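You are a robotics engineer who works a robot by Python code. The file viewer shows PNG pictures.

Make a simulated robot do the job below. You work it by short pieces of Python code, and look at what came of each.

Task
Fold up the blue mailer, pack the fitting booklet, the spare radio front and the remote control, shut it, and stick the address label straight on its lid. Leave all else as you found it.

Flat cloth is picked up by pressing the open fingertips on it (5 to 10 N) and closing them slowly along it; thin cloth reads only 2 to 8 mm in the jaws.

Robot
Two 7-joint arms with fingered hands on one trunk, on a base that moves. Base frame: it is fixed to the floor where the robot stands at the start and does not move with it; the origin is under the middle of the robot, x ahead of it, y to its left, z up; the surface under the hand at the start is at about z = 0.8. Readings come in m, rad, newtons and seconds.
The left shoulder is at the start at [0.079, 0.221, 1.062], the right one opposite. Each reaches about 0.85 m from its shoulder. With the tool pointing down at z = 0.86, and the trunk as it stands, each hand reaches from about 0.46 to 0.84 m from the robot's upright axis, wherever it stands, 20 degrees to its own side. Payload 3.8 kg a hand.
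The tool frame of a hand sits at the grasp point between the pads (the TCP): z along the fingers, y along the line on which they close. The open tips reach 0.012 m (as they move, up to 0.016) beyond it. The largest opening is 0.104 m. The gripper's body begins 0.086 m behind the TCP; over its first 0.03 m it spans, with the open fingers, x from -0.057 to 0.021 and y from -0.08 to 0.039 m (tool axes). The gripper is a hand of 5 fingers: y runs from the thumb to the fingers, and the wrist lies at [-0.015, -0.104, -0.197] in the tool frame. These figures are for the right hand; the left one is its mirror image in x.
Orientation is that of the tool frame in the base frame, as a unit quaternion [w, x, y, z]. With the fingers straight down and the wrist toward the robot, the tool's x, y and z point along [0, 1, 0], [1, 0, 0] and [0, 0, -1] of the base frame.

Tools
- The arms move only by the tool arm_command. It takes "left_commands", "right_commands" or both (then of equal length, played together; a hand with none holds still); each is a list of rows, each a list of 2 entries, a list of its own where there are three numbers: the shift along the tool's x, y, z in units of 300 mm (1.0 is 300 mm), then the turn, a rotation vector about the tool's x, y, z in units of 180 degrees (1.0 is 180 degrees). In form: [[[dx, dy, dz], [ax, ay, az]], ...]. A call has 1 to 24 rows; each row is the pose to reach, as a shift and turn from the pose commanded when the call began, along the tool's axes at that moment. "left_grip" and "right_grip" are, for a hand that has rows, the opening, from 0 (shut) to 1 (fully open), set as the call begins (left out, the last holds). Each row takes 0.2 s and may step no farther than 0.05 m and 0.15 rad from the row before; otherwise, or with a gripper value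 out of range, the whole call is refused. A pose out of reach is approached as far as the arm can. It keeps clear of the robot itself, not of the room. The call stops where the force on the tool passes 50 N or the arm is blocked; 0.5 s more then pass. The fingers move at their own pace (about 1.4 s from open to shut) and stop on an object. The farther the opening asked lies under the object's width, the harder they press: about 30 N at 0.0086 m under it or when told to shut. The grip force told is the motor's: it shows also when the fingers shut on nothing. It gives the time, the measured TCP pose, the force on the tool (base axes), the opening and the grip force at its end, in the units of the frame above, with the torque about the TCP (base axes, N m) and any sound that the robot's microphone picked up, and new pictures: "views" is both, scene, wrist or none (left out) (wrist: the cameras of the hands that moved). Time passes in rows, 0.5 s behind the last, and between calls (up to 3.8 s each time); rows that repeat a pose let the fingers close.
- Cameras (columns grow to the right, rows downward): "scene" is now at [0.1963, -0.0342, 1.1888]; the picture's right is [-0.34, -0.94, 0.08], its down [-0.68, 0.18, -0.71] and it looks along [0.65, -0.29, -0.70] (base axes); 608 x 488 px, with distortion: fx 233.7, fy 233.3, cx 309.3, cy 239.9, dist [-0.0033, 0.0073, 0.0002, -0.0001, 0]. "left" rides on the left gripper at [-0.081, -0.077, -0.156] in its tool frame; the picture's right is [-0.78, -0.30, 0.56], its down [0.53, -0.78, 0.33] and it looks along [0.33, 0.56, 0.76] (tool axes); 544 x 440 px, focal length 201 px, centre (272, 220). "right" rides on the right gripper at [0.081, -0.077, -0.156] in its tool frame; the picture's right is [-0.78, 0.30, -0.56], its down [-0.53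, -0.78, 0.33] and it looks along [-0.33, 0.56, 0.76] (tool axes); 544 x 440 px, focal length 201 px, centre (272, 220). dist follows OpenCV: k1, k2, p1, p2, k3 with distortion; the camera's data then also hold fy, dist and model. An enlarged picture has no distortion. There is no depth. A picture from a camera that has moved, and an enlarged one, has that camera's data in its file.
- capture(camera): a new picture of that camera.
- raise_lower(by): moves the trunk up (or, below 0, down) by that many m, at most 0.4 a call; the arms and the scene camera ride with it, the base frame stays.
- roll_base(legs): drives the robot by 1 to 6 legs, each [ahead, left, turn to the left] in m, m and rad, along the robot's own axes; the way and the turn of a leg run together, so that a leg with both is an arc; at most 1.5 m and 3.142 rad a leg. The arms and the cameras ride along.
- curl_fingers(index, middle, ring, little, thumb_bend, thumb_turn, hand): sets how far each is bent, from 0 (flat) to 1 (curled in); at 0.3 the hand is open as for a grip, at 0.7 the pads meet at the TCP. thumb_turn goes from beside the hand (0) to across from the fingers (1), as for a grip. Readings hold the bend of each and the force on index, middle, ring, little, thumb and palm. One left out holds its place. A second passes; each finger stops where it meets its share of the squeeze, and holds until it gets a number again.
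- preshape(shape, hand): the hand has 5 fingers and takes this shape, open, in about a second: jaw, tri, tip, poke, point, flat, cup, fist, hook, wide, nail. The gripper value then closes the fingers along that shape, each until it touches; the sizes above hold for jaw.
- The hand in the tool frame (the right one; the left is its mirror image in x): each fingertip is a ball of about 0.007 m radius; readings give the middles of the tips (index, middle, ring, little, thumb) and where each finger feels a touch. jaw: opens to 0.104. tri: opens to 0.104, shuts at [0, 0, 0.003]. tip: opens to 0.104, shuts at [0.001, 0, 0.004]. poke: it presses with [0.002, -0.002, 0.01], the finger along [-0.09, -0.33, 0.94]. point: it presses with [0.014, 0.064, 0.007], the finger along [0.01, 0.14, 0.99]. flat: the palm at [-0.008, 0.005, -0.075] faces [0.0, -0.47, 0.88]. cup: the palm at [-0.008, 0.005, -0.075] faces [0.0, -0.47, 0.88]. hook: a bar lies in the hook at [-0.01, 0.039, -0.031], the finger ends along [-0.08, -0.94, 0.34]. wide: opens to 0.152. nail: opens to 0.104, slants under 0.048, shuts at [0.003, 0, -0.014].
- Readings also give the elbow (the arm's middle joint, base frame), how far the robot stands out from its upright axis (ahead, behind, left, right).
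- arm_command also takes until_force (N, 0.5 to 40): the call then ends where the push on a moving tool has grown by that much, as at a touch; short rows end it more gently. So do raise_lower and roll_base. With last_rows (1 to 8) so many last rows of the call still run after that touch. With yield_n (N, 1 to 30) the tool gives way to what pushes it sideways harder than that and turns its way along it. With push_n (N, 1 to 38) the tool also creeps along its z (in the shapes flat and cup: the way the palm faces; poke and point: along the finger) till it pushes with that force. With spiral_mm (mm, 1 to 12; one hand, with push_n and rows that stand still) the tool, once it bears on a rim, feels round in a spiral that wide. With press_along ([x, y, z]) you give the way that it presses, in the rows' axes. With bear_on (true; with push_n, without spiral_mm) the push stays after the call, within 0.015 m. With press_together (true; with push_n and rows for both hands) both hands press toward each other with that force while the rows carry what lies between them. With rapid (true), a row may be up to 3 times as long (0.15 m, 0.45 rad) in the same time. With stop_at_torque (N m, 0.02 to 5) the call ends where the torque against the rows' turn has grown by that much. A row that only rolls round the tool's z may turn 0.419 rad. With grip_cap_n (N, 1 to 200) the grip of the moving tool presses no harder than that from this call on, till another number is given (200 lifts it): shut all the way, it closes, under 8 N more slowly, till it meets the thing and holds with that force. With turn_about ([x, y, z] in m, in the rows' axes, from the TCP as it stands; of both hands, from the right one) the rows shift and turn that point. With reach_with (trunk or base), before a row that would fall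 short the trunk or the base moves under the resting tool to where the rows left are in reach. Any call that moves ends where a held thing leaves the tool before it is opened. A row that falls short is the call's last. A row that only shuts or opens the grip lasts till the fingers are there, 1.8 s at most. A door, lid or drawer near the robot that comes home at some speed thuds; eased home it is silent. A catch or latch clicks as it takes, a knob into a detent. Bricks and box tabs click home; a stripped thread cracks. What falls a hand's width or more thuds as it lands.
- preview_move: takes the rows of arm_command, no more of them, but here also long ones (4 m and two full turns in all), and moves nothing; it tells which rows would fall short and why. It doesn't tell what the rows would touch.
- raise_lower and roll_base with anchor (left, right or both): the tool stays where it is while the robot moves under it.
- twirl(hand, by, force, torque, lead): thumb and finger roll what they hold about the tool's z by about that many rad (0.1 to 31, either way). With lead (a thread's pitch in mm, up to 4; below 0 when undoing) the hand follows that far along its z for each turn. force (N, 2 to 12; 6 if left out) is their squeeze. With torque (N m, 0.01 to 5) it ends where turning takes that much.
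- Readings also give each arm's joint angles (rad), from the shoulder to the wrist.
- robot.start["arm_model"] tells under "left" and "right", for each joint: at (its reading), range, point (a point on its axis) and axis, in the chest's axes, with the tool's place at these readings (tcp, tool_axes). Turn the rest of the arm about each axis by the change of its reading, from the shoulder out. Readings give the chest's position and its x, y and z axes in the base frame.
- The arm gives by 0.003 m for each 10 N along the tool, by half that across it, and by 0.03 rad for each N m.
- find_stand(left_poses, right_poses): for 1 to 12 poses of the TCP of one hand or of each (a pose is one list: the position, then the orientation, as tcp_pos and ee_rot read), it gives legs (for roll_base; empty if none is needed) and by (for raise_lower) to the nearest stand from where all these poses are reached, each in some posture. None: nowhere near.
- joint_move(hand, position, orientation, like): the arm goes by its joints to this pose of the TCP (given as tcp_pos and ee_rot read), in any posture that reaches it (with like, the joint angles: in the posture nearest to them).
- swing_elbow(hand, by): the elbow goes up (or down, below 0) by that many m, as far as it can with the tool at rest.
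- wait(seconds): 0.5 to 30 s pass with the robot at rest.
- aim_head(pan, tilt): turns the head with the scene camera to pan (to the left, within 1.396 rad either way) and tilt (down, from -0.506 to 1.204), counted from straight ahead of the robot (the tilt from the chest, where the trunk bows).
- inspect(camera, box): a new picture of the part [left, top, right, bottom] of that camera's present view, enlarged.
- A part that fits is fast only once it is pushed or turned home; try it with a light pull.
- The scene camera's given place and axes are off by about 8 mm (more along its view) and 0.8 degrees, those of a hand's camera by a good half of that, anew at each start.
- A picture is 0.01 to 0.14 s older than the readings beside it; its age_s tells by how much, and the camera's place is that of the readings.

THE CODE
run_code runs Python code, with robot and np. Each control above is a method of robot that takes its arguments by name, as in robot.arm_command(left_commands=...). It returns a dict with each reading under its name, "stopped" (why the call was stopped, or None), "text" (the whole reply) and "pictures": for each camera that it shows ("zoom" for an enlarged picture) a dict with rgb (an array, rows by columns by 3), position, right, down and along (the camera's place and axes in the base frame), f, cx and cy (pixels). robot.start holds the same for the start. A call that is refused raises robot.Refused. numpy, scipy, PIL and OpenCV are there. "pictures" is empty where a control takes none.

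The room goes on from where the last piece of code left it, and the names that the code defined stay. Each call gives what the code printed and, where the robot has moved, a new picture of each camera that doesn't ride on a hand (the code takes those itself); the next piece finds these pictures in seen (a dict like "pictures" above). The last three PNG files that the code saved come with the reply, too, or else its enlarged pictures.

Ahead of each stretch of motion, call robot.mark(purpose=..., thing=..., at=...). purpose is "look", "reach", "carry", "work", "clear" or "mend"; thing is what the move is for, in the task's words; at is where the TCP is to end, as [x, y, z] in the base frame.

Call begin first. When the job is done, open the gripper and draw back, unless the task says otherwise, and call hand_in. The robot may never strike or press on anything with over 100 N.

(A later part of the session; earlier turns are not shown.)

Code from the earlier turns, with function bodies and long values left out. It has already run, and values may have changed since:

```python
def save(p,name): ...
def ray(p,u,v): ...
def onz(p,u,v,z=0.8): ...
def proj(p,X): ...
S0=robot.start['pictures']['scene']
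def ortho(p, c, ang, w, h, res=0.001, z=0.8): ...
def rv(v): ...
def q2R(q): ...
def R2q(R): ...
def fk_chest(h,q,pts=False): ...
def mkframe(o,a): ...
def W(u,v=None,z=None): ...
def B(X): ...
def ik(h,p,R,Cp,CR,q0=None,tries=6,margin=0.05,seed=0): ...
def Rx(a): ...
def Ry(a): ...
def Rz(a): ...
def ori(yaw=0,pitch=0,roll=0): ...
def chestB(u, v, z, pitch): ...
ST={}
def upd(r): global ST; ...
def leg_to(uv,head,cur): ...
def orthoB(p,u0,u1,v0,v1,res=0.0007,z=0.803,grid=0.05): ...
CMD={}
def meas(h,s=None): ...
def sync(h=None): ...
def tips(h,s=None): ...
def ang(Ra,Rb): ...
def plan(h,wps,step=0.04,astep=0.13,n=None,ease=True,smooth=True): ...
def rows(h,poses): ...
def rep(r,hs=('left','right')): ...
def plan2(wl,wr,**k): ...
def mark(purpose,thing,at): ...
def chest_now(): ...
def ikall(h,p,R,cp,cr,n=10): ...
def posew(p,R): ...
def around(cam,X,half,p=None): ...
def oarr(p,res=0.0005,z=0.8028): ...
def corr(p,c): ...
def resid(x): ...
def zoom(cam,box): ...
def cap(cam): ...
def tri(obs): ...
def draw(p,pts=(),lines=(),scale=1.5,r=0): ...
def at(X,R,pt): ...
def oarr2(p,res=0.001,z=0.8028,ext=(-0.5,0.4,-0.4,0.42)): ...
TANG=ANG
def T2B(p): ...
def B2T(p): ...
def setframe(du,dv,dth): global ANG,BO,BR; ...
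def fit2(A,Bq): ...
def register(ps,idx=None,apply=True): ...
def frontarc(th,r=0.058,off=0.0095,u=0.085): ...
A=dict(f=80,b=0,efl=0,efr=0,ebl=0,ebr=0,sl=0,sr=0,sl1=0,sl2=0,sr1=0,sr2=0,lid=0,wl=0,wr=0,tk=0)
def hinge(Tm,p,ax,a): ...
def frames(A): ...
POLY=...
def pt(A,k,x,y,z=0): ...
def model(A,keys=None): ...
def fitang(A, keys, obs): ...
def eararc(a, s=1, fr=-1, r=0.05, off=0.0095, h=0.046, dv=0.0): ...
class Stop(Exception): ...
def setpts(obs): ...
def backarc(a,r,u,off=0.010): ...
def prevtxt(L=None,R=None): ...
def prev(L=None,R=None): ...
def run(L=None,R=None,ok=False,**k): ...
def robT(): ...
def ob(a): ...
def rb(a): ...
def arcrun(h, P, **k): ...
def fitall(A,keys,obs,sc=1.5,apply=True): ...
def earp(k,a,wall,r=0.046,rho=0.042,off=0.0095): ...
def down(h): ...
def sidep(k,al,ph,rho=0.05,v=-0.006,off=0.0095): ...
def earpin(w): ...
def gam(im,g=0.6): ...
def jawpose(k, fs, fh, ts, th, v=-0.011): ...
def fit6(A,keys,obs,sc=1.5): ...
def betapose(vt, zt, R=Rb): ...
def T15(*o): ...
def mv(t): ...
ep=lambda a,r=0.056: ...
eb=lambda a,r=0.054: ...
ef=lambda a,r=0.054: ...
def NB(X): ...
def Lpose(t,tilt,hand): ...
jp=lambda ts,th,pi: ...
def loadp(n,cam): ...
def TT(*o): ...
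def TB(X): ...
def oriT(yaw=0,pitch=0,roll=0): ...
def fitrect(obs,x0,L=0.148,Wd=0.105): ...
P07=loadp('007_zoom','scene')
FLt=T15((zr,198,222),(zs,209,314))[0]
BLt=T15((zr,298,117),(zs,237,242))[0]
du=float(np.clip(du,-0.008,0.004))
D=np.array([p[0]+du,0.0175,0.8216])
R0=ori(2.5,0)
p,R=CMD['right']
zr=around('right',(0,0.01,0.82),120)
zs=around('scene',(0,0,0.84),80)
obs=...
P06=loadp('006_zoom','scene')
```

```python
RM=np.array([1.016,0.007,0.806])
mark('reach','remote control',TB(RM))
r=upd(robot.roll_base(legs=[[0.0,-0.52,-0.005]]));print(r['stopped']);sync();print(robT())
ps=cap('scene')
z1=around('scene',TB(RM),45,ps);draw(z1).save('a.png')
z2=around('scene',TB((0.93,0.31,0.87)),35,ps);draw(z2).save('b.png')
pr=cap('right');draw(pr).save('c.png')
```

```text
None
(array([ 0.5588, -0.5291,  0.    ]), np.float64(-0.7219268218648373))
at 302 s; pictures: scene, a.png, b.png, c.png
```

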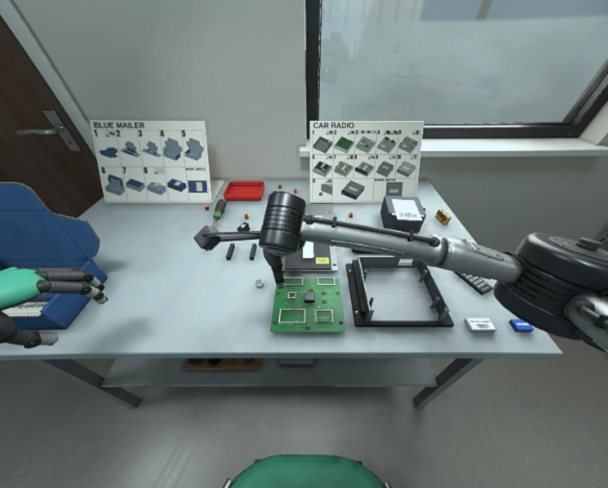

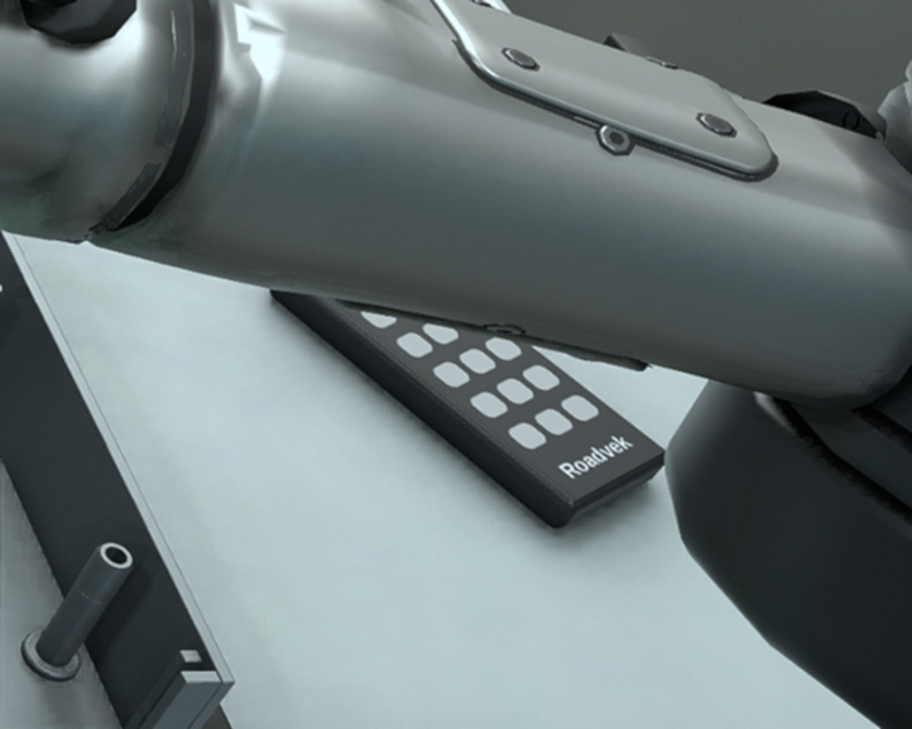

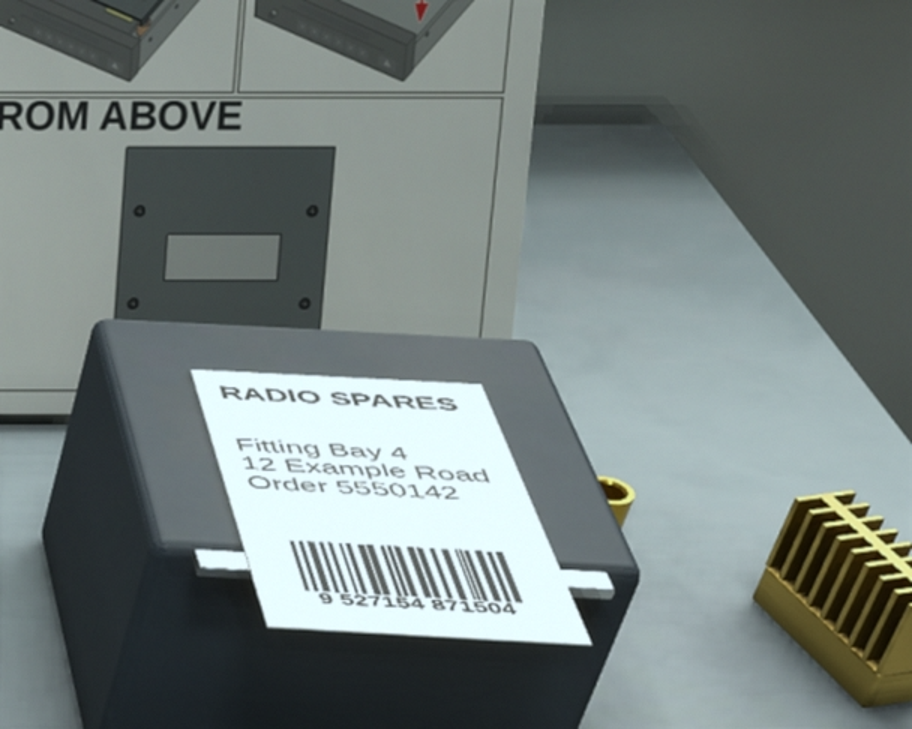

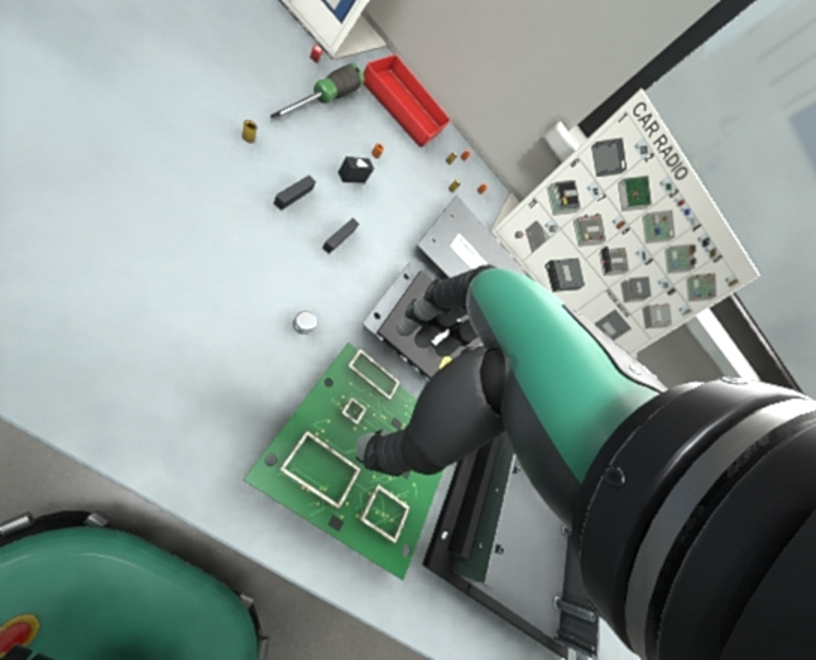

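```python
ZLAB=z2
print('rem FL top',TT((z1,573,507),(P07,515,384)),'FR top',TT((z1,664,456),(P07,567,356)),'FL bottom',TT((z1,558,528),(P07,499,399)))
print('chassis front top',TT((z1,234,683),(P07,383,474)),'post',TT((z1,116,556),(P07,286,388)))
for z in (0.855,): print('chassis back',B2T(B(onz(P07,128/1.5,124/1.5,z))))
for nm,a,b in (('BL',(191,370),(311,96)),('BR',(482,384),(440,111)),('FL',(267,627),(366,204)),('FR',(592,645),(515,221))): print('label',nm,TT((z2,*a),(P06,*b)))
print('peel L',TT((z2,195,550),(P06,327,169)),'peel R',TT((z2,612,585),(P06,520,198)))
print('disp BL',TT((z2,103,322),(P06,265,75)),'FL',TT((z2,160,545),(P06,310,166)))
```

```text
rem FL top (array([ 1.0169, -0.0414,  0.8108]), [0.2, 0.2]) FR top (array([ 1.0472, -0.0273,  0.813 ]), [0.2, 0.2]) FL bottom (array([ 1.0176, -0.0416,  0.8016]), [0.1, 0.1])
chassis front top (array([ 0.8762, -0.1194,  0.858 ]), [0.2, 0.2]) post (array([ 0.8638, -0.0869,  0.8577]), [0.1, 0.1])
chassis back [0.8782 0.0463 0.855 ]
label BL (array([0.8527, 0.3008, 0.8759]), [0.1, 0.1])
label BR (array([0.9302, 0.2987, 0.8735]), [1.0, 1.0])
label FL (array([0.843 , 0.1906, 0.8736]), [0.1, 0.1])
label FR (array([0.9185, 0.1834, 0.8743]), [0.5, 0.5])
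peel L (array([0.8331, 0.2207, 0.8748]), [0.1, 0.1]) peel R (array([0.9311, 0.2054, 0.8754]), [0.2, 0.2])
disp BL (array([0.8372, 0.331 , 0.872 ]), [0.1, 0.1]) FL (array([0.8254, 0.224 , 0.874 ]), [0.0, 0.0])
at 302 s; pictures: none, as the robot has not moved
```

```python
RM=np.array([1.0145,0.0055,0.8125]);Rg=oriT(-64.7,0);G=TB(RM)
P=plan('right',[(TB((0.78,-0.04,0.94)),oriT(-25,0)),(TB((0.98,0.0,0.91)),oriT(-60,0)),(G+[0,0,0.05],Rg)])
t=prevtxt(None,P+[(G,Rg)]);print(len(P),t);assert 'every row' in t
r=upd(robot.preshape(shape='tri',hand='right'))
r=run(R=P,rg=0.56,grip_cap_n=8);print(ST['right_fingertips'])
zr=around('right',G,90);draw(zr).save('a.png')
zs=around('scene',G,40);draw(zs).save('b.png')
```

```text
15 every row is in reach
t 306.8 stopped: None
  left tcp [ 0.2967 -0.143   0.9673] err [-0.1  0.9 -1. ] 0.0 F [-0.1  0.3 -0.3] gap 0.0638 gf 0.0 ff [0.0, 0.1, 0.0, 0.1, 0.0, 0.1]
  right tcp [1.1308 0.0517 0.8613] err [-0.9 -0.8 -1.2] 0.005 F [-0.5  0.  -0.1] gap 0.058 gf 0.1 ff [0.1, 0.0, 0.0, 0.1, 0.1, 0.1]
  > right joints allow a turn about the tool's z of: [1.396, -2.443]
[[0.0085, 0.0353, 0.0033], [-0.0087, 0.0358, 0.0038], [-0.0248, -0.0068, -0.055], [-0.0354, -0.0076, -0.0607], [-0.0005, -0.0384, 0.0027]]
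at 307 s; pictures: scene, a.png, b.png
```

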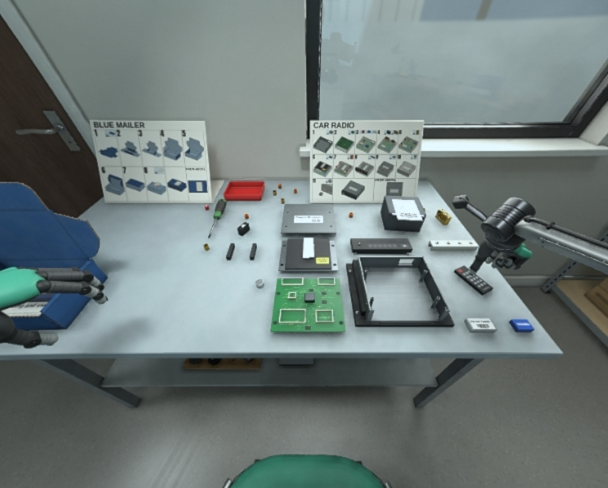

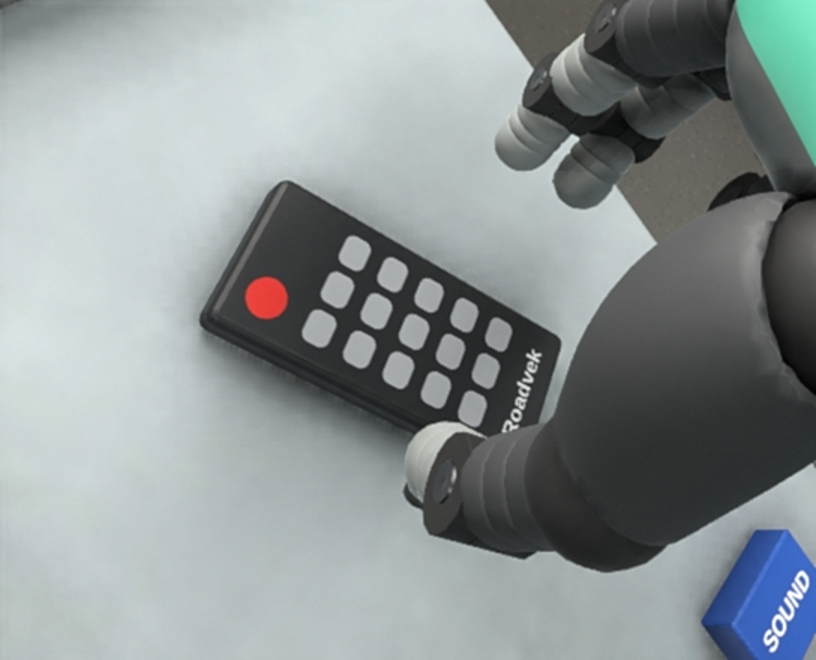

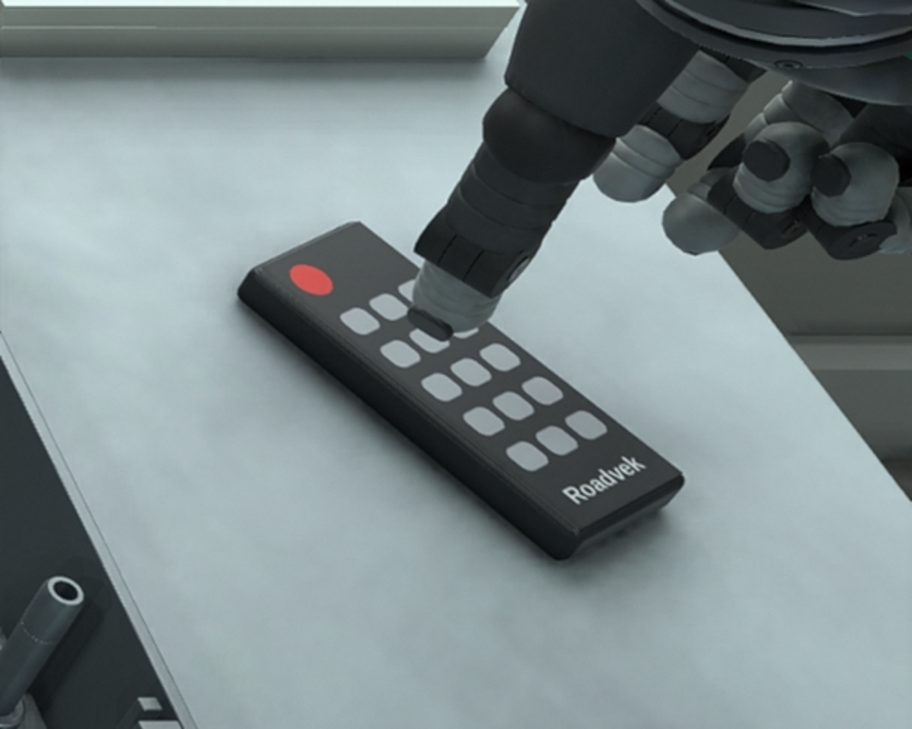

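```python
b1=TT((zr,266,297),(zs,311,279));b2=TT((zr,471,409),(zs,527,456));b3=TT((zr,498,334),(zs,586,425));b4=TT((zr,319,328),(zs,360,321));print(b1,b2,b3,b4)
cs=[TT((zr,287,181),(zs,357,222)),TT((zr,208,314),(zs,253,270)),TT((zr,560,340),(zs,683,474))];print(cs)
c=(cs[1][0]+cs[2][0])/2;d=b4[0]-b2[0];yw=np.degrees(np.arctan2(-d[0],d[1]));print(c,yw)
assert np.linalg.norm(c[:2]-RM[:2])<0.006
G=TB((c[0],c[1],0.8125));Rg=oriT(yw-90,0)
r=run(R=plan('right',[(G+[0,0,0.02],Rg),(G+[0,0,0.007],Rg)],step=0.018),quiet=True)
r=run(R=plan('right',[(G+[0,0,-0.003],Rg)],n=3,ease=False),until_force=2.5)
print([np.round(B2T(t),4) for t in tips('right')])
```

```text
(array([0.9915, 0.0338, 0.8112]), [0.0, 0.0]) (array([ 1.0165, -0.0196,  0.811 ]), [0.1, 0.1]) (array([ 1.0355, -0.0106,  0.8108]), [0.0, 0.0]) (array([0.9972, 0.0205, 0.8112]), [0.0, 0.0])
[(array([1.0133, 0.0537, 0.8099]), [0.1, 0.1]), (array([0.9796, 0.0383, 0.8094]), [0.2, 0.2]), (array([ 1.0508, -0.0242,  0.8102]), [0.1, 0.1])]
[1.0152 0.0071 0.8098] 25.701361132478386
t 309.5 stopped: stopped in row 3 (right hand): the force on the tool changed by as much as was asked; the commanded pose now lies on the row's line, as far along as the tool got
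  left tcp [ 0.2965 -0.1431  0.9672] err [-0.3  0.8 -1.1] 0.0 F [-0.3 -1.4  0. ] gap 0.0638 gf 0.1 ff [0.1, 0.0, 0.0, 0.0, 0.0, 0.1]
  right tcp [1.1331 0.0548 0.8123] err [0.6 0.8 2.8] 0.007 F [ 0.  -0.3  1.4] gap 0.0577 gf 0.1 ff [0.1, 1.2, 0.0, 0.1, 0.0, 0.1]
  > right_touch: [-, [-0.0135, 0.0348, 0.0121], -, -, -]
  > right joints allow a turn about the tool's z of: [1.222, -1.047]
  > stopped in row 3 (right hand): the force on the tool changed by as much as was asked; the commanded pose now lies on the row's line, as far along as the tool got
[array([1.044 , 0.0306, 0.809 ]), array([1.0518, 0.0153, 0.8084]), array([ 1.0204, -0.0176,  0.8673]), array([ 1.0242, -0.0275,  0.8729]), array([ 0.9813, -0.0091,  0.8097])]
at 309 s; pictures: scene
```

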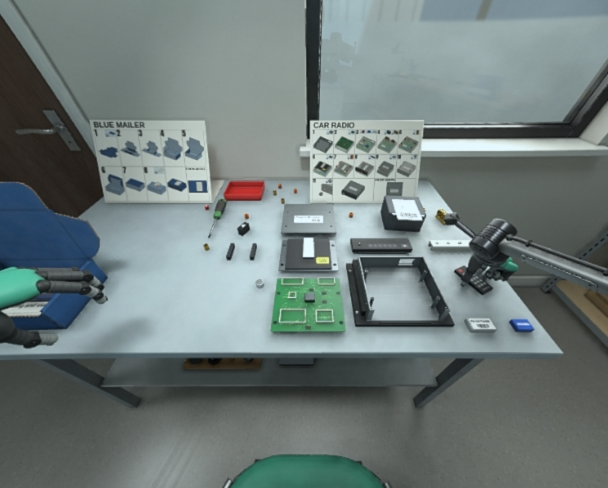

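```python
sync('right');p,R=CMD['right']
r=run(R=plan('right',[(p+[0,0,0.024],R)],n=2,ease=False),rg=0.7,ok=True,quiet=True);print(r['stopped']);assert not r['stopped']
r=upd(robot.preshape(shape='nail',hand='right'));print(ST['right_fingertips'])
r=run(R=[CMD['right']],rg=0.47,grip_cap_n=30,quiet=True);print(ST['right_fingertips'],ST['right_finger_gap'])
print([np.round(B2T(t),4) for t in tips('right')])
zr=around('right',G,90);draw(zr).save('a.png')
zs=around('scene',G,40);draw(zs).save('b.png')
```

```text
None
[[0.0013, 0.0574, 0.0024], [-0.0096, -0.0036, -0.0429], [-0.0248, -0.0068, -0.055], [-0.0354, -0.0076, -0.0607], [0.0, -0.0587, 0.0013]]
[[0.0015, 0.0304, -0.0145], [-0.0093, -0.0045, -0.0478], [-0.0253, -0.0075, -0.0565], [-0.036, -0.0081, -0.0617], [0.0015, -0.0297, -0.0143]] 0.0478
[array([1.0413, 0.0221, 0.8507]), array([ 1.0146, -0.0029,  0.8841]), array([ 1.0189, -0.0186,  0.8928]), array([ 1.023 , -0.0285,  0.8979]), array([ 0.9871, -0.0041,  0.8507])]
at 313 s; pictures: scene, a.png, b.png
```

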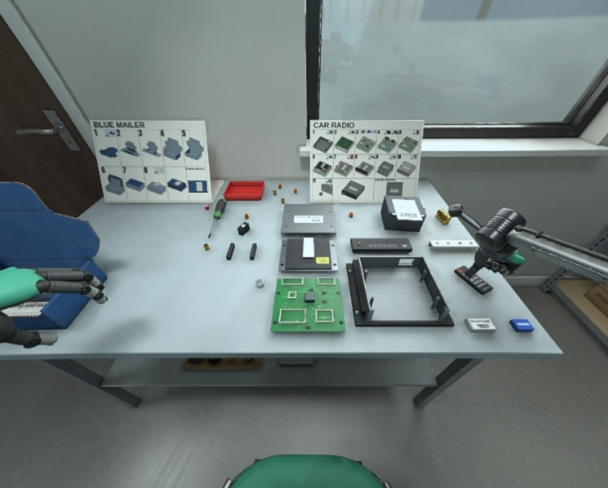

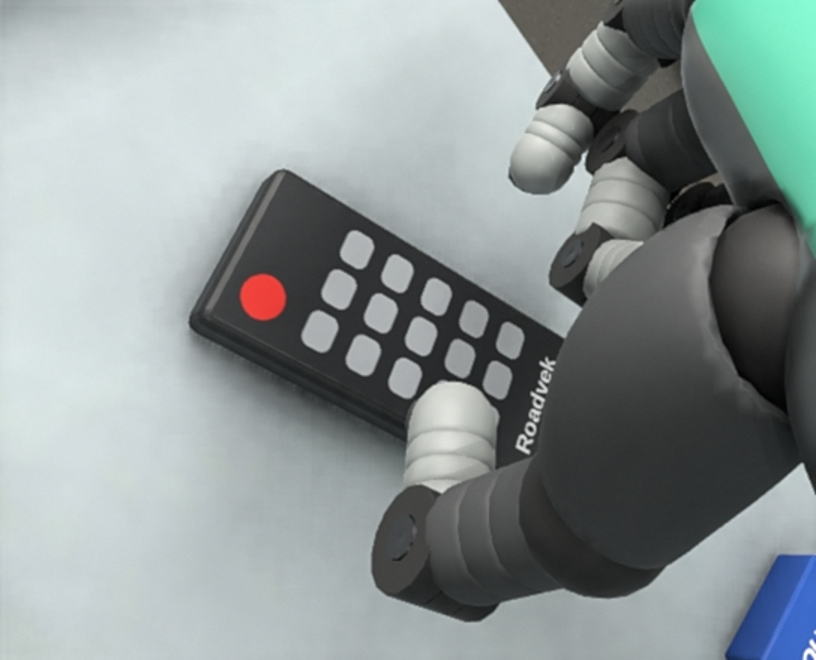

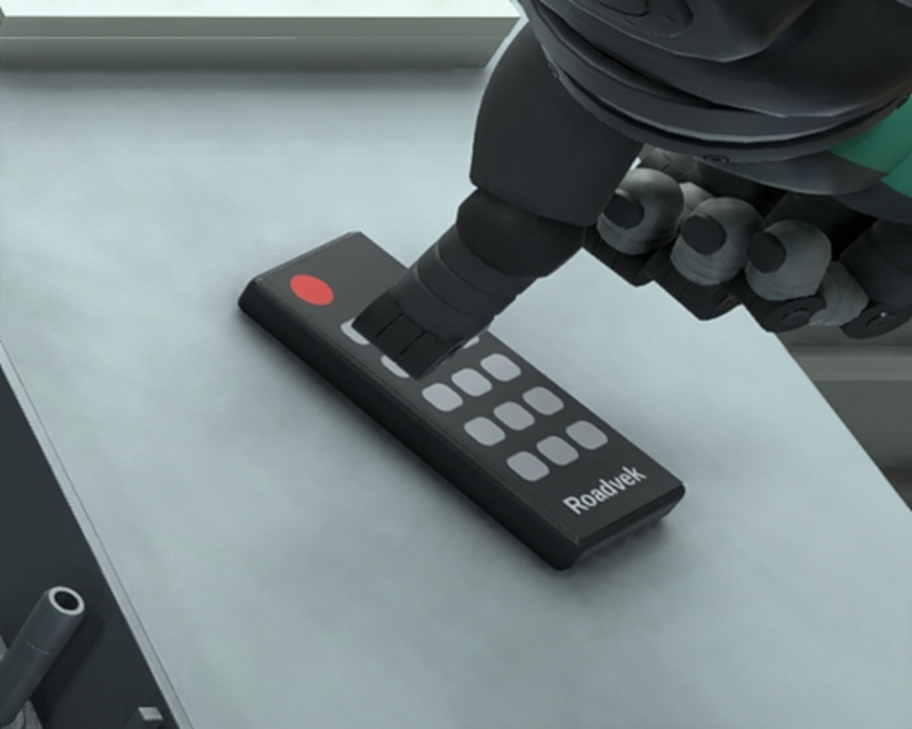

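```python
sync('right');p,R=CMD['right'];T=tips('right');mid=(T[0]+T[4])/2
tgt=TB((1.0152,0.0071,0.8095));q=(p+(tgt-mid),Rg)
r=run(R=plan('right',[(q[0]+[0,0,0.008],Rg)],n=3,ease=False),quiet=True)
r=run(R=plan('right',[(q[0]+[0,0,-0.005],Rg)],n=3,ease=False),until_force=2.5)
print([np.round(B2T(t),4) for t in tips('right')[[0,4]]])
ff=ST['right_finger forces'];assert ff[1]<0.5 and ff[2]<0.5
sync('right')
r=run(R=[CMD['right']]*5,rg=0.0,grip_cap_n=6,push_n=3,ok=True)
print([np.round(B2T(t),4) for t in tips('right')[[0,4]]])
zr=around('right',G,110);draw(zr).save('a.png')
zs=around('scene',G,40);draw(zs).save('b.png')
```

```text
t 315.3 stopped: stopped in row 3 (right hand): the force on the tool changed by as much as was asked; the commanded pose now lies on the row's line, as far along as the tool got
  left tcp [ 0.2967 -0.143   0.9672] err [-0.1  0.9 -1.1] 0.0 F [0.4 0.7 0.6] gap 0.0638 gf 0.0 ff [0.1, 0.0, 0.1, 0.0, 0.0, 0.0]
  right tcp [1.1344 0.0534 0.795 ] err [1.6 0.8 4.9] 0.004 F [ 0.2 -1.  -0.2] gap 0.0493 gf 0.0 ff [0.2, 0.1, 0.0, 0.0, 0.0, 0.0]
  > right joints allow a turn about the tool's z of: [1.222, -1.047]
  > stopped in row 3 (right hand): the force on the tool changed by as much as was asked; the commanded pose now lies on the row's line, as far along as the tool got
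[array([1.046 , 0.0212, 0.8084]), array([ 0.988 , -0.0062,  0.8088])]
t 317.7 stopped: None
  left tcp [ 0.2964 -0.1434  0.9673] err [-0.4  0.5 -1. ] 0.0 F [ 0.3 -0.4 -0.3] gap 0.0638 gf 0.0 ff [0.1, 0.0, 0.0, 0.0, 0.0, 0.1]
  right tcp [1.133  0.0531 0.7936] err [-1.4 -0.3 -1.4] 0.004 F [ 0.1 -1.2  2.6] gap 0.0356 gf 6.3 ff [7.6, 0.0, 0.0, 0.0, 6.1, 0.0]
  > right_touch: [[0.0027, 0.0201, -0.0121], -, -, -, [0.0013, -0.0204, -0.0133]]
  > right joints allow a turn about the tool's z of: [1.222, -1.047]
[array([1.0373, 0.018 , 0.8073]), array([ 0.9919, -0.0032,  0.8081])]
at 318 s; pictures: scene, a.png, b.png
```

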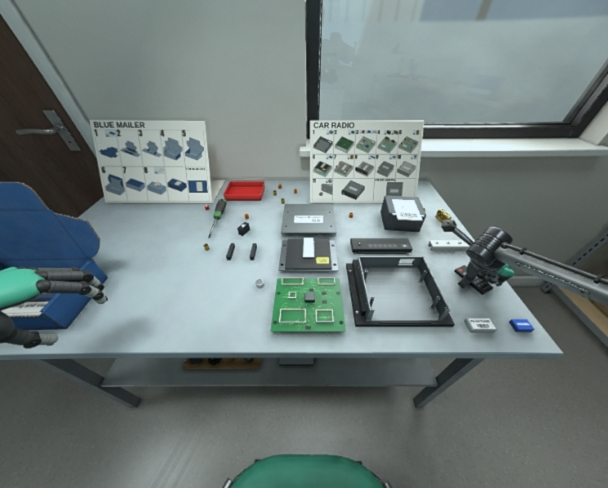

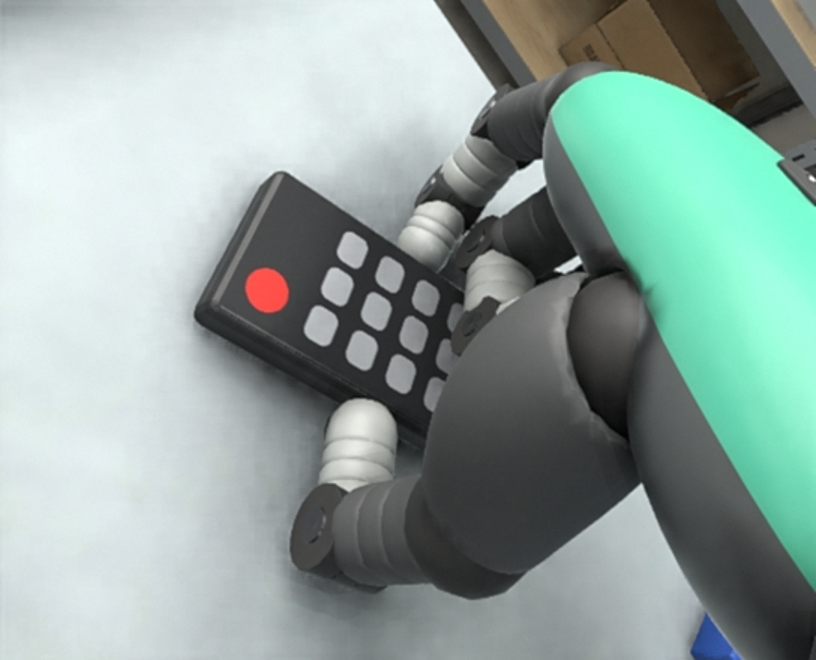

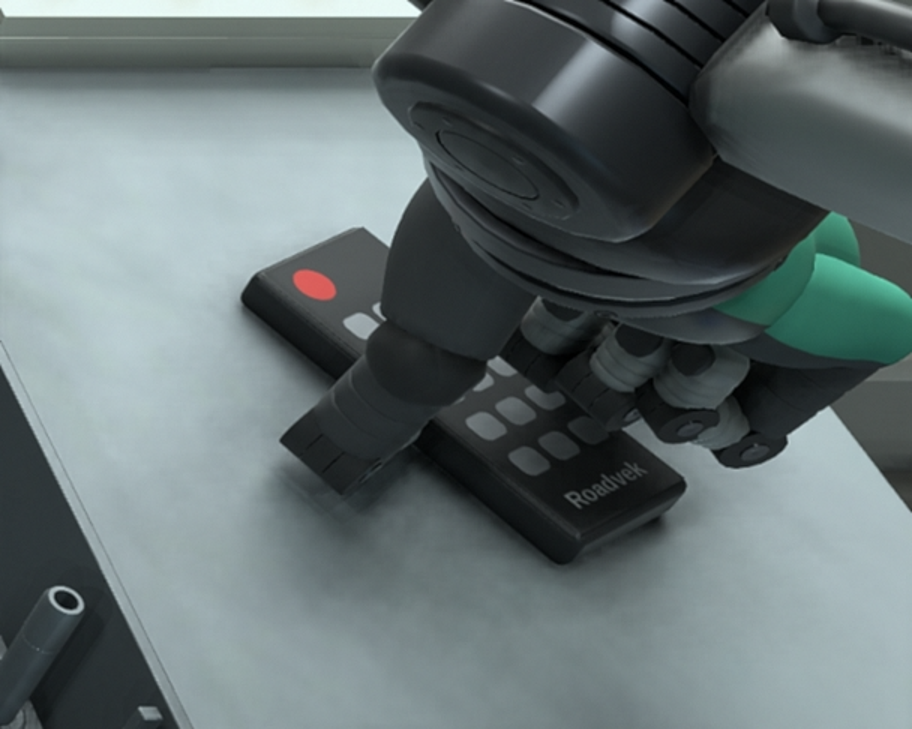

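```python
sync('right');p,R=CMD['right']
mark('carry','remote control',(0.02,0.018,0.82))
r=run(R=[(p+[0,0,0.008*k],R) for k in (1,2,3,4.5)])
zr=around('right',meas('right')[0]+[0,0,0.012],110);draw(zr).save('a.png')
zs=around('scene',meas('right')[0]+[0,0,0.012],40);draw(zs).save('b.png')
```

```text
t 318.9 stopped: None
  left tcp [ 0.2965 -0.1431  0.9673] err [-0.3  0.9 -1. ] 0.0 F [-0.3  0.3  0.2] gap 0.0638 gf 0.1 ff [0.0, 0.0, 0.0, 0.0, 0.0, 0.0]
  right tcp [1.1336 0.0525 0.8301] err [ 0.6 -0.6  0.5] 0.003 F [0.4 0.1 0.1] gap 0.0357 gf 6.0 ff [5.2, 0.1, 0.1, 0.0, 5.3, 0.0]
  > right_touch: [[0.0022, 0.0197, -0.0144], -, -, -, [0.001, -0.0198, -0.0135]]
  > right joints allow a turn about the tool's z of: [1.222, -2.443]
at 319 s; pictures: scene, a.png, b.png
```

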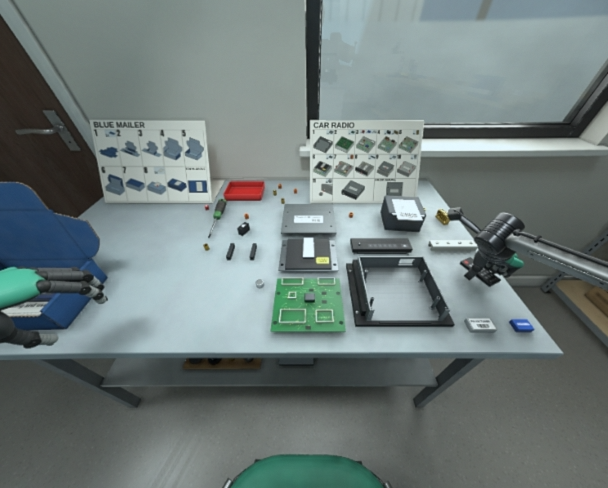

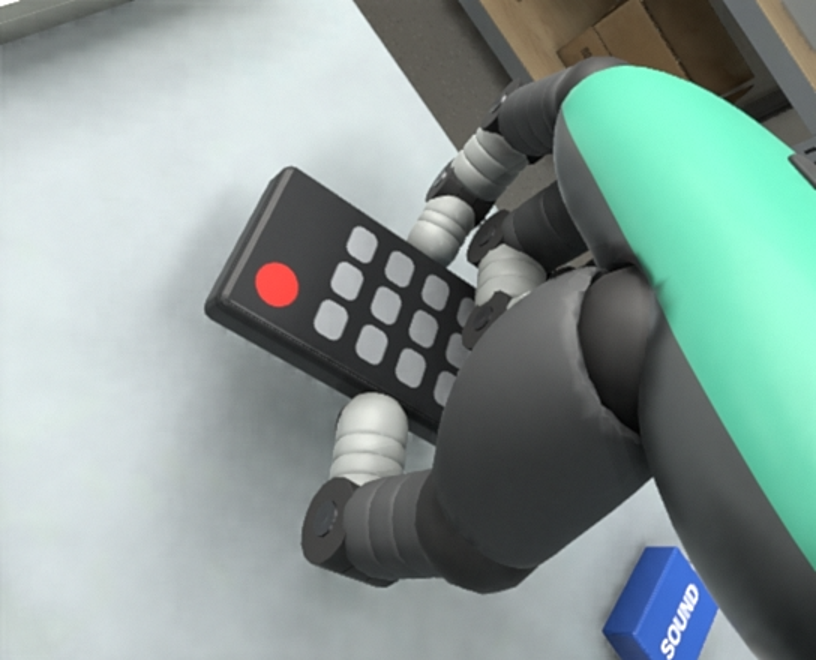

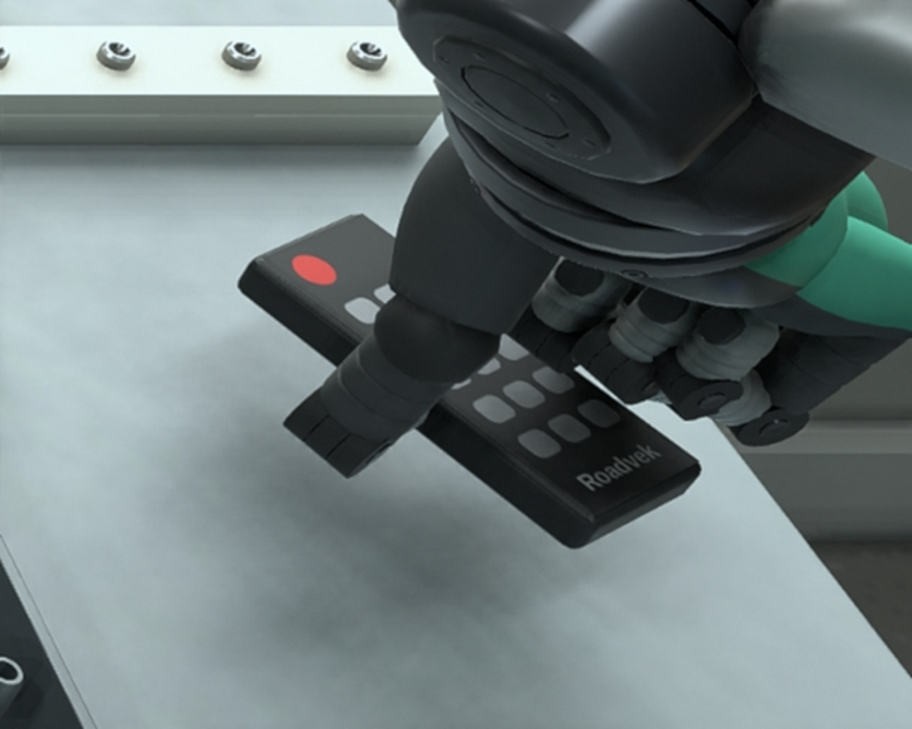

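```python
p,R=CMD['right'];u0=robT()[0][0]
P=plan('right',[(p+[-0.004,-0.002,0.05],R),(TB((0.90,-0.04,0.91)),oriT(-35,0)),(TB((u0+0.13,-0.07,0.91)),oriT(0,0))],step=0.035,astep=0.12)
r=run(R=P)
x,y,h=ST['robot x, y, heading']
tgt=T2B((-0.115,-0.53,0));leg=leg_to(tgt[:2],TANG+np.radians(0.5),(x,y,h));print(leg)
r=upd(robot.roll_base(legs=[leg]));sync();rep(r);print(robT())
zs=around('scene',(0,0,0.85),110);gam(draw(zs,lines=model(A,['base','f'])),0.8).save('a.png')
zr=around('right',(0.05,0,0.85),150);gam(draw(zr,lines=model(A,['base'])),0.8).save('b.png')
```

```text
t 322.0 stopped: None
  left tcp [ 0.2967 -0.1431  0.9675] err [-0.1  0.8 -0.8] 0.0 F [-0.4  0.2  0.2] gap 0.0638 gf 0.2 ff [0.1, 0.1, 0.0, 0.1, 0.1, 0.0]
  right tcp [ 0.8054 -0.0191  0.9087] err [ 0.3  0.2 -1.3] 0.004 F [-0.1 -0.7 -0.2] gap 0.0353 gf 5.7 ff [5.1, 0.0, 0.0, 0.0, 5.1, 0.1]
  > right_touch: [[0.0014, 0.0202, -0.0143], -, -, -, [0.0002, -0.0193, -0.0141]]
  > right joints allow a turn about the tool's z of: [1.745, -4.014]
[-0.0020950333856216393, 0.67363544279342, 0.02132664625997166]
t 326.5 stopped: None
  left tcp [-0.3733 -0.1491  0.9682] err [0. 0. 0.] 0.0 F [ 0.  -0.3 -0.4] gap 0.0638 gf 0.1 ff [0.0, 0.2, 0.0, 0.1, 0.0, 0.0]
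  right tcp [ 0.1314 -0.011   0.9075] err [0. 0. 0.] 0.0 F [1.1 0.4 0. ] gap 0.0353 gf 5.7 ff [5.1, 0.1, 0.0, 0.0, 5.1, 0.0]
  > right_touch: [[0.0017, 0.0201, -0.0137], -, -, -, [0.0008, -0.0202, -0.0136]]
(array([-0.103 , -0.5359,  0.    ]), np.float64(0.7104676659622189))
at 326 s; pictures: scene, a.png, b.png
```

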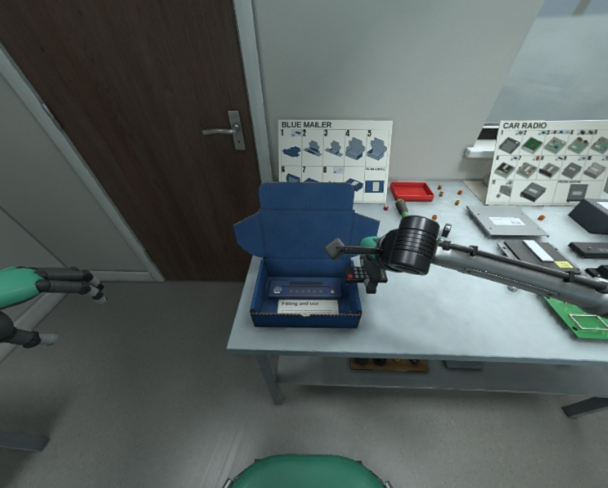

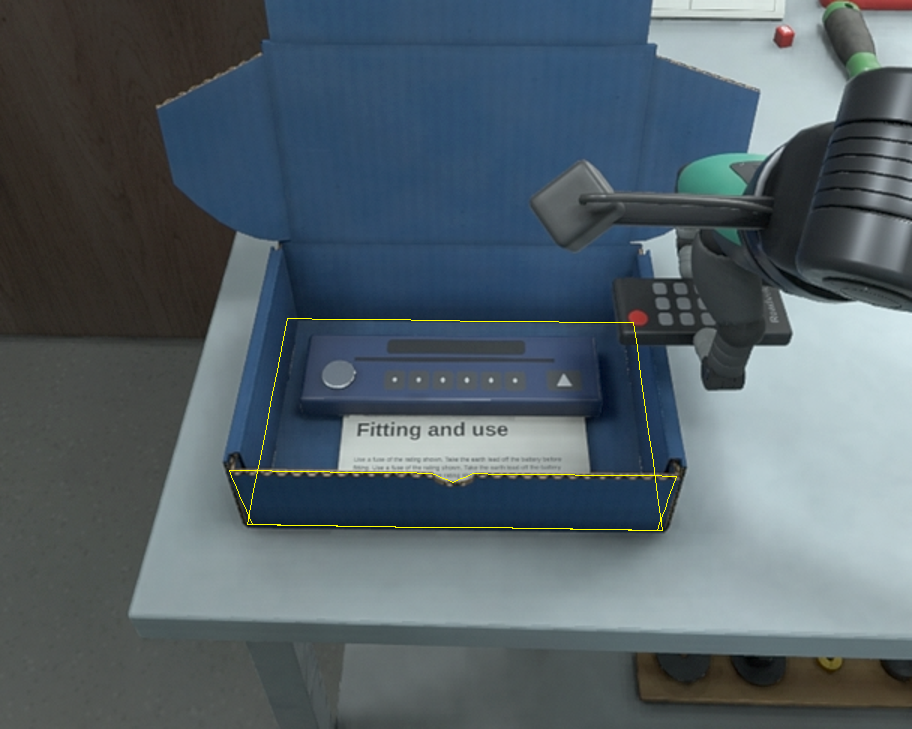

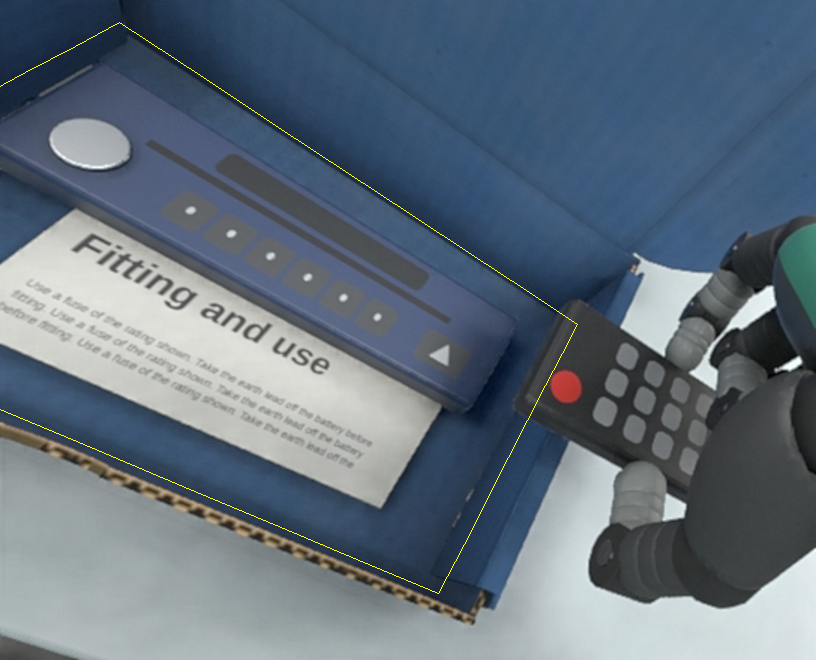

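```python
R0=ori(0,0);D=np.array([0.014,0.0135,0.8186])
mark('carry','remote control',D)
r=run(R=plan('right',[(np.array([0.04,0.006,0.895]),R0),(D+[0,0,0.04],R0),(D+[0,0,0.008],R0)],step=0.028),quiet=True)
r=run(R=plan('right',[(D+[0,0,-0.006],R0)],n=4,ease=False),until_force=2.5)
zr=around('right',(0.0,0.01,0.83),150);gam(draw(zr,lines=model(A,['base'])),0.8).save('b.png')
```

```text
t 329.7 stopped: stopped in row 3 (right hand): the force on the tool changed by as much as was asked; the commanded pose now lies on the row's line, as far along as the tool got
  left tcp [-0.374  -0.1495  0.9682] err [-0.7 -0.4  0. ] 0.004 F [-0.4  0.7 -0.4] gap 0.0638 gf 0.1 ff [0.0, 0.0, 0.0, 0.0, 0.0, 0.1]
  right tcp [0.0147 0.0134 0.8205] err [ 0.7 -0.1  7.9] 0.003 F [ 0.9 -0.8  1.6] gap 0.0357 gf 5.5 ff [6.8, 0.0, 0.0, 0.0, 6.9, 0.1]
  > right_touch: [[0.0009, 0.0209, -0.0126], -, -, -, [0.001, -0.02, -0.0128]]
  > right joints allow a turn about the tool's z of: [2.443, -2.967]
  > stopped in row 3 (right hand): the force on the tool changed by as much as was asked; the commanded pose now lies on the row's line, as far along as the tool got
at 330 s; pictures: scene, b.png
```

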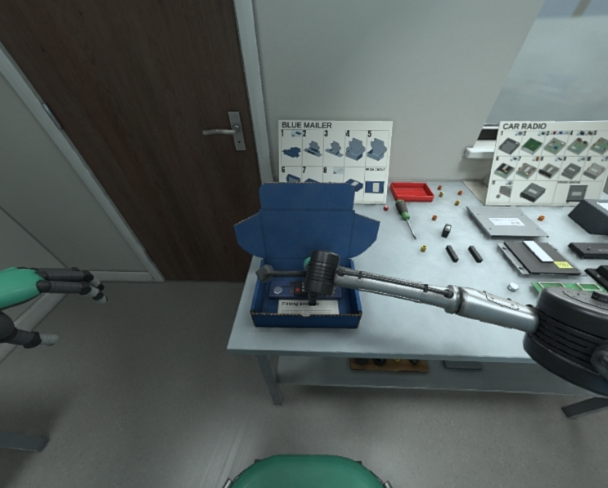

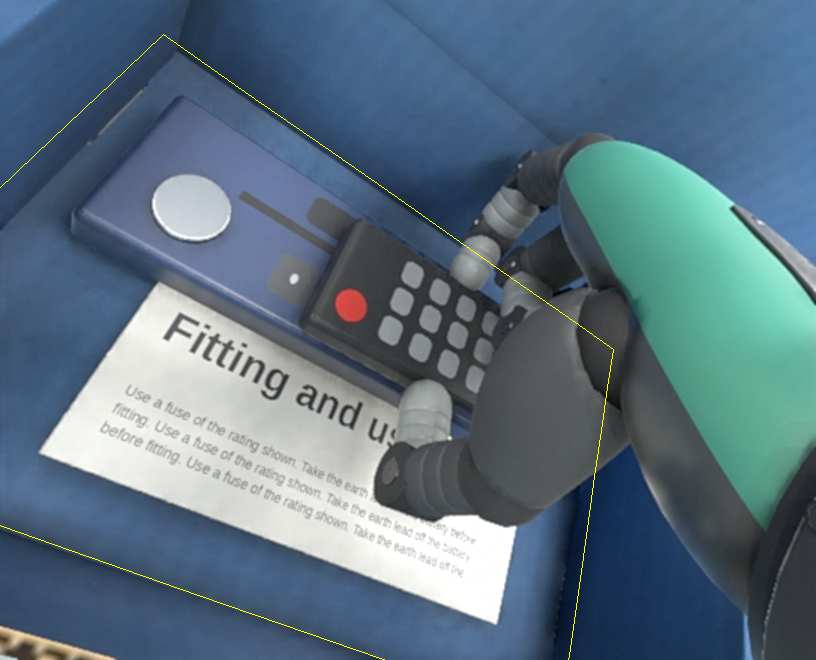

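```python
import inspect as _i
sync('right')
print(CMD['right'][0], ST['right_finger_gap'], ST['right_finger forces'], ST['right_ft_force'])
print(tips('right'))
ps=cap('scene'); pr=cap('right'); pl=cap('left')
z=around('scene',(0,0.03,0.89),130,ps)
draw(z,lines=model(A,['b','lid','wl','wr','tk'])).save('a.png')
draw(pr).save('b.png'); draw(pl).save('c.png')
print(POLY)
```

```text
[0.0147 0.0134 0.8205] 0.0357 [6.8, 0.0, 0.0, 0.0, 6.9, 0.1] [-1.1, -0.6, 1.6]
[[ 0.0133  0.038   0.8342]
 [ 0.0239  0.0096  0.8781]
 [ 0.0397  0.0091  0.886 ]
 [ 0.0518  0.0078  0.8916]
 [ 0.0128 -0.0121  0.835 ]]
{'base': [(-118, -74), (118, -74), (118, 74), (-118, 74)], 'f': [(-115, -74), (115, -74), (115, -144.5), (11, -144.5), (0, -134), (-11, -144.5), (-115, -144.5)], 'b': [(-115, 74), (115, 74), (115, 145), (-115, 145)], 'lid': [(-106.5, 145), (106.5, 145), (106.5, 288.5), (-106.5, 288.5)], 'tk': [(-102, 288.5), (102, 288.5), (102, 335), (97, 348), (84, 353), (-84, 353), (-97, 348), (-102, 335)], 'efr': [(115, -77), (184.5, -77), (184.5, -127), (165, -139), (115, -142)], 'ebr': [(115, 77), (184.5, 77), (184.5, 127), (165, 139), (115, 142)], 'sr': [(118, -75), (189, -75), (189, 75), (118, 75)], 'sr1': [(189, -70.5), (195.5, -70.5), (195.5, 70.5), (189, 70.5)], 'sr2': [(195.5, -70.5), (265, -68), (265, -54), (268, -52), (268, -26), (265, -24), (265, 24), (268, 26), (268, 52), (265, 54), (265, 68), (195.5, 70.5)], 'wr': [(106.5, 146), (125, 152), (145, 171), (168.5, 208), (168.5, 259), (106.5, 281)], 'efl': [(-115, -77), (-184.5, -77), (-184.5, -127), (-161, -139), (-115, -142)], 'ebl': [(-115, 77), (-184.5, 77), (-184.5, 127), (-161, 139), (-115, 142)], 'sl': [(-118, -75), (-189, -75), (-189, 75), (-118, 75)], 'sl1': [(-189, -70.5), (-195.5, -70.5), (-195.5, 70.5), (-189, 70.5)], 'sl2':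 [(-195.5, -70.5), (-265, -68), (-265, -54), (-268, -52), (-268, -26), (-265, -24), (-265, 24), (-268, 26), (-268, 52), (-265, 54), (-265, 68), (-195.5, 70.5)], 'wl': [(-106.5, 146), (-125, 152), (-145, 171), (-168.5, 208), (-168.5, 259), (-106.5, 281)]}
at 330 s; pictures: a.png, b.png, c.png
```

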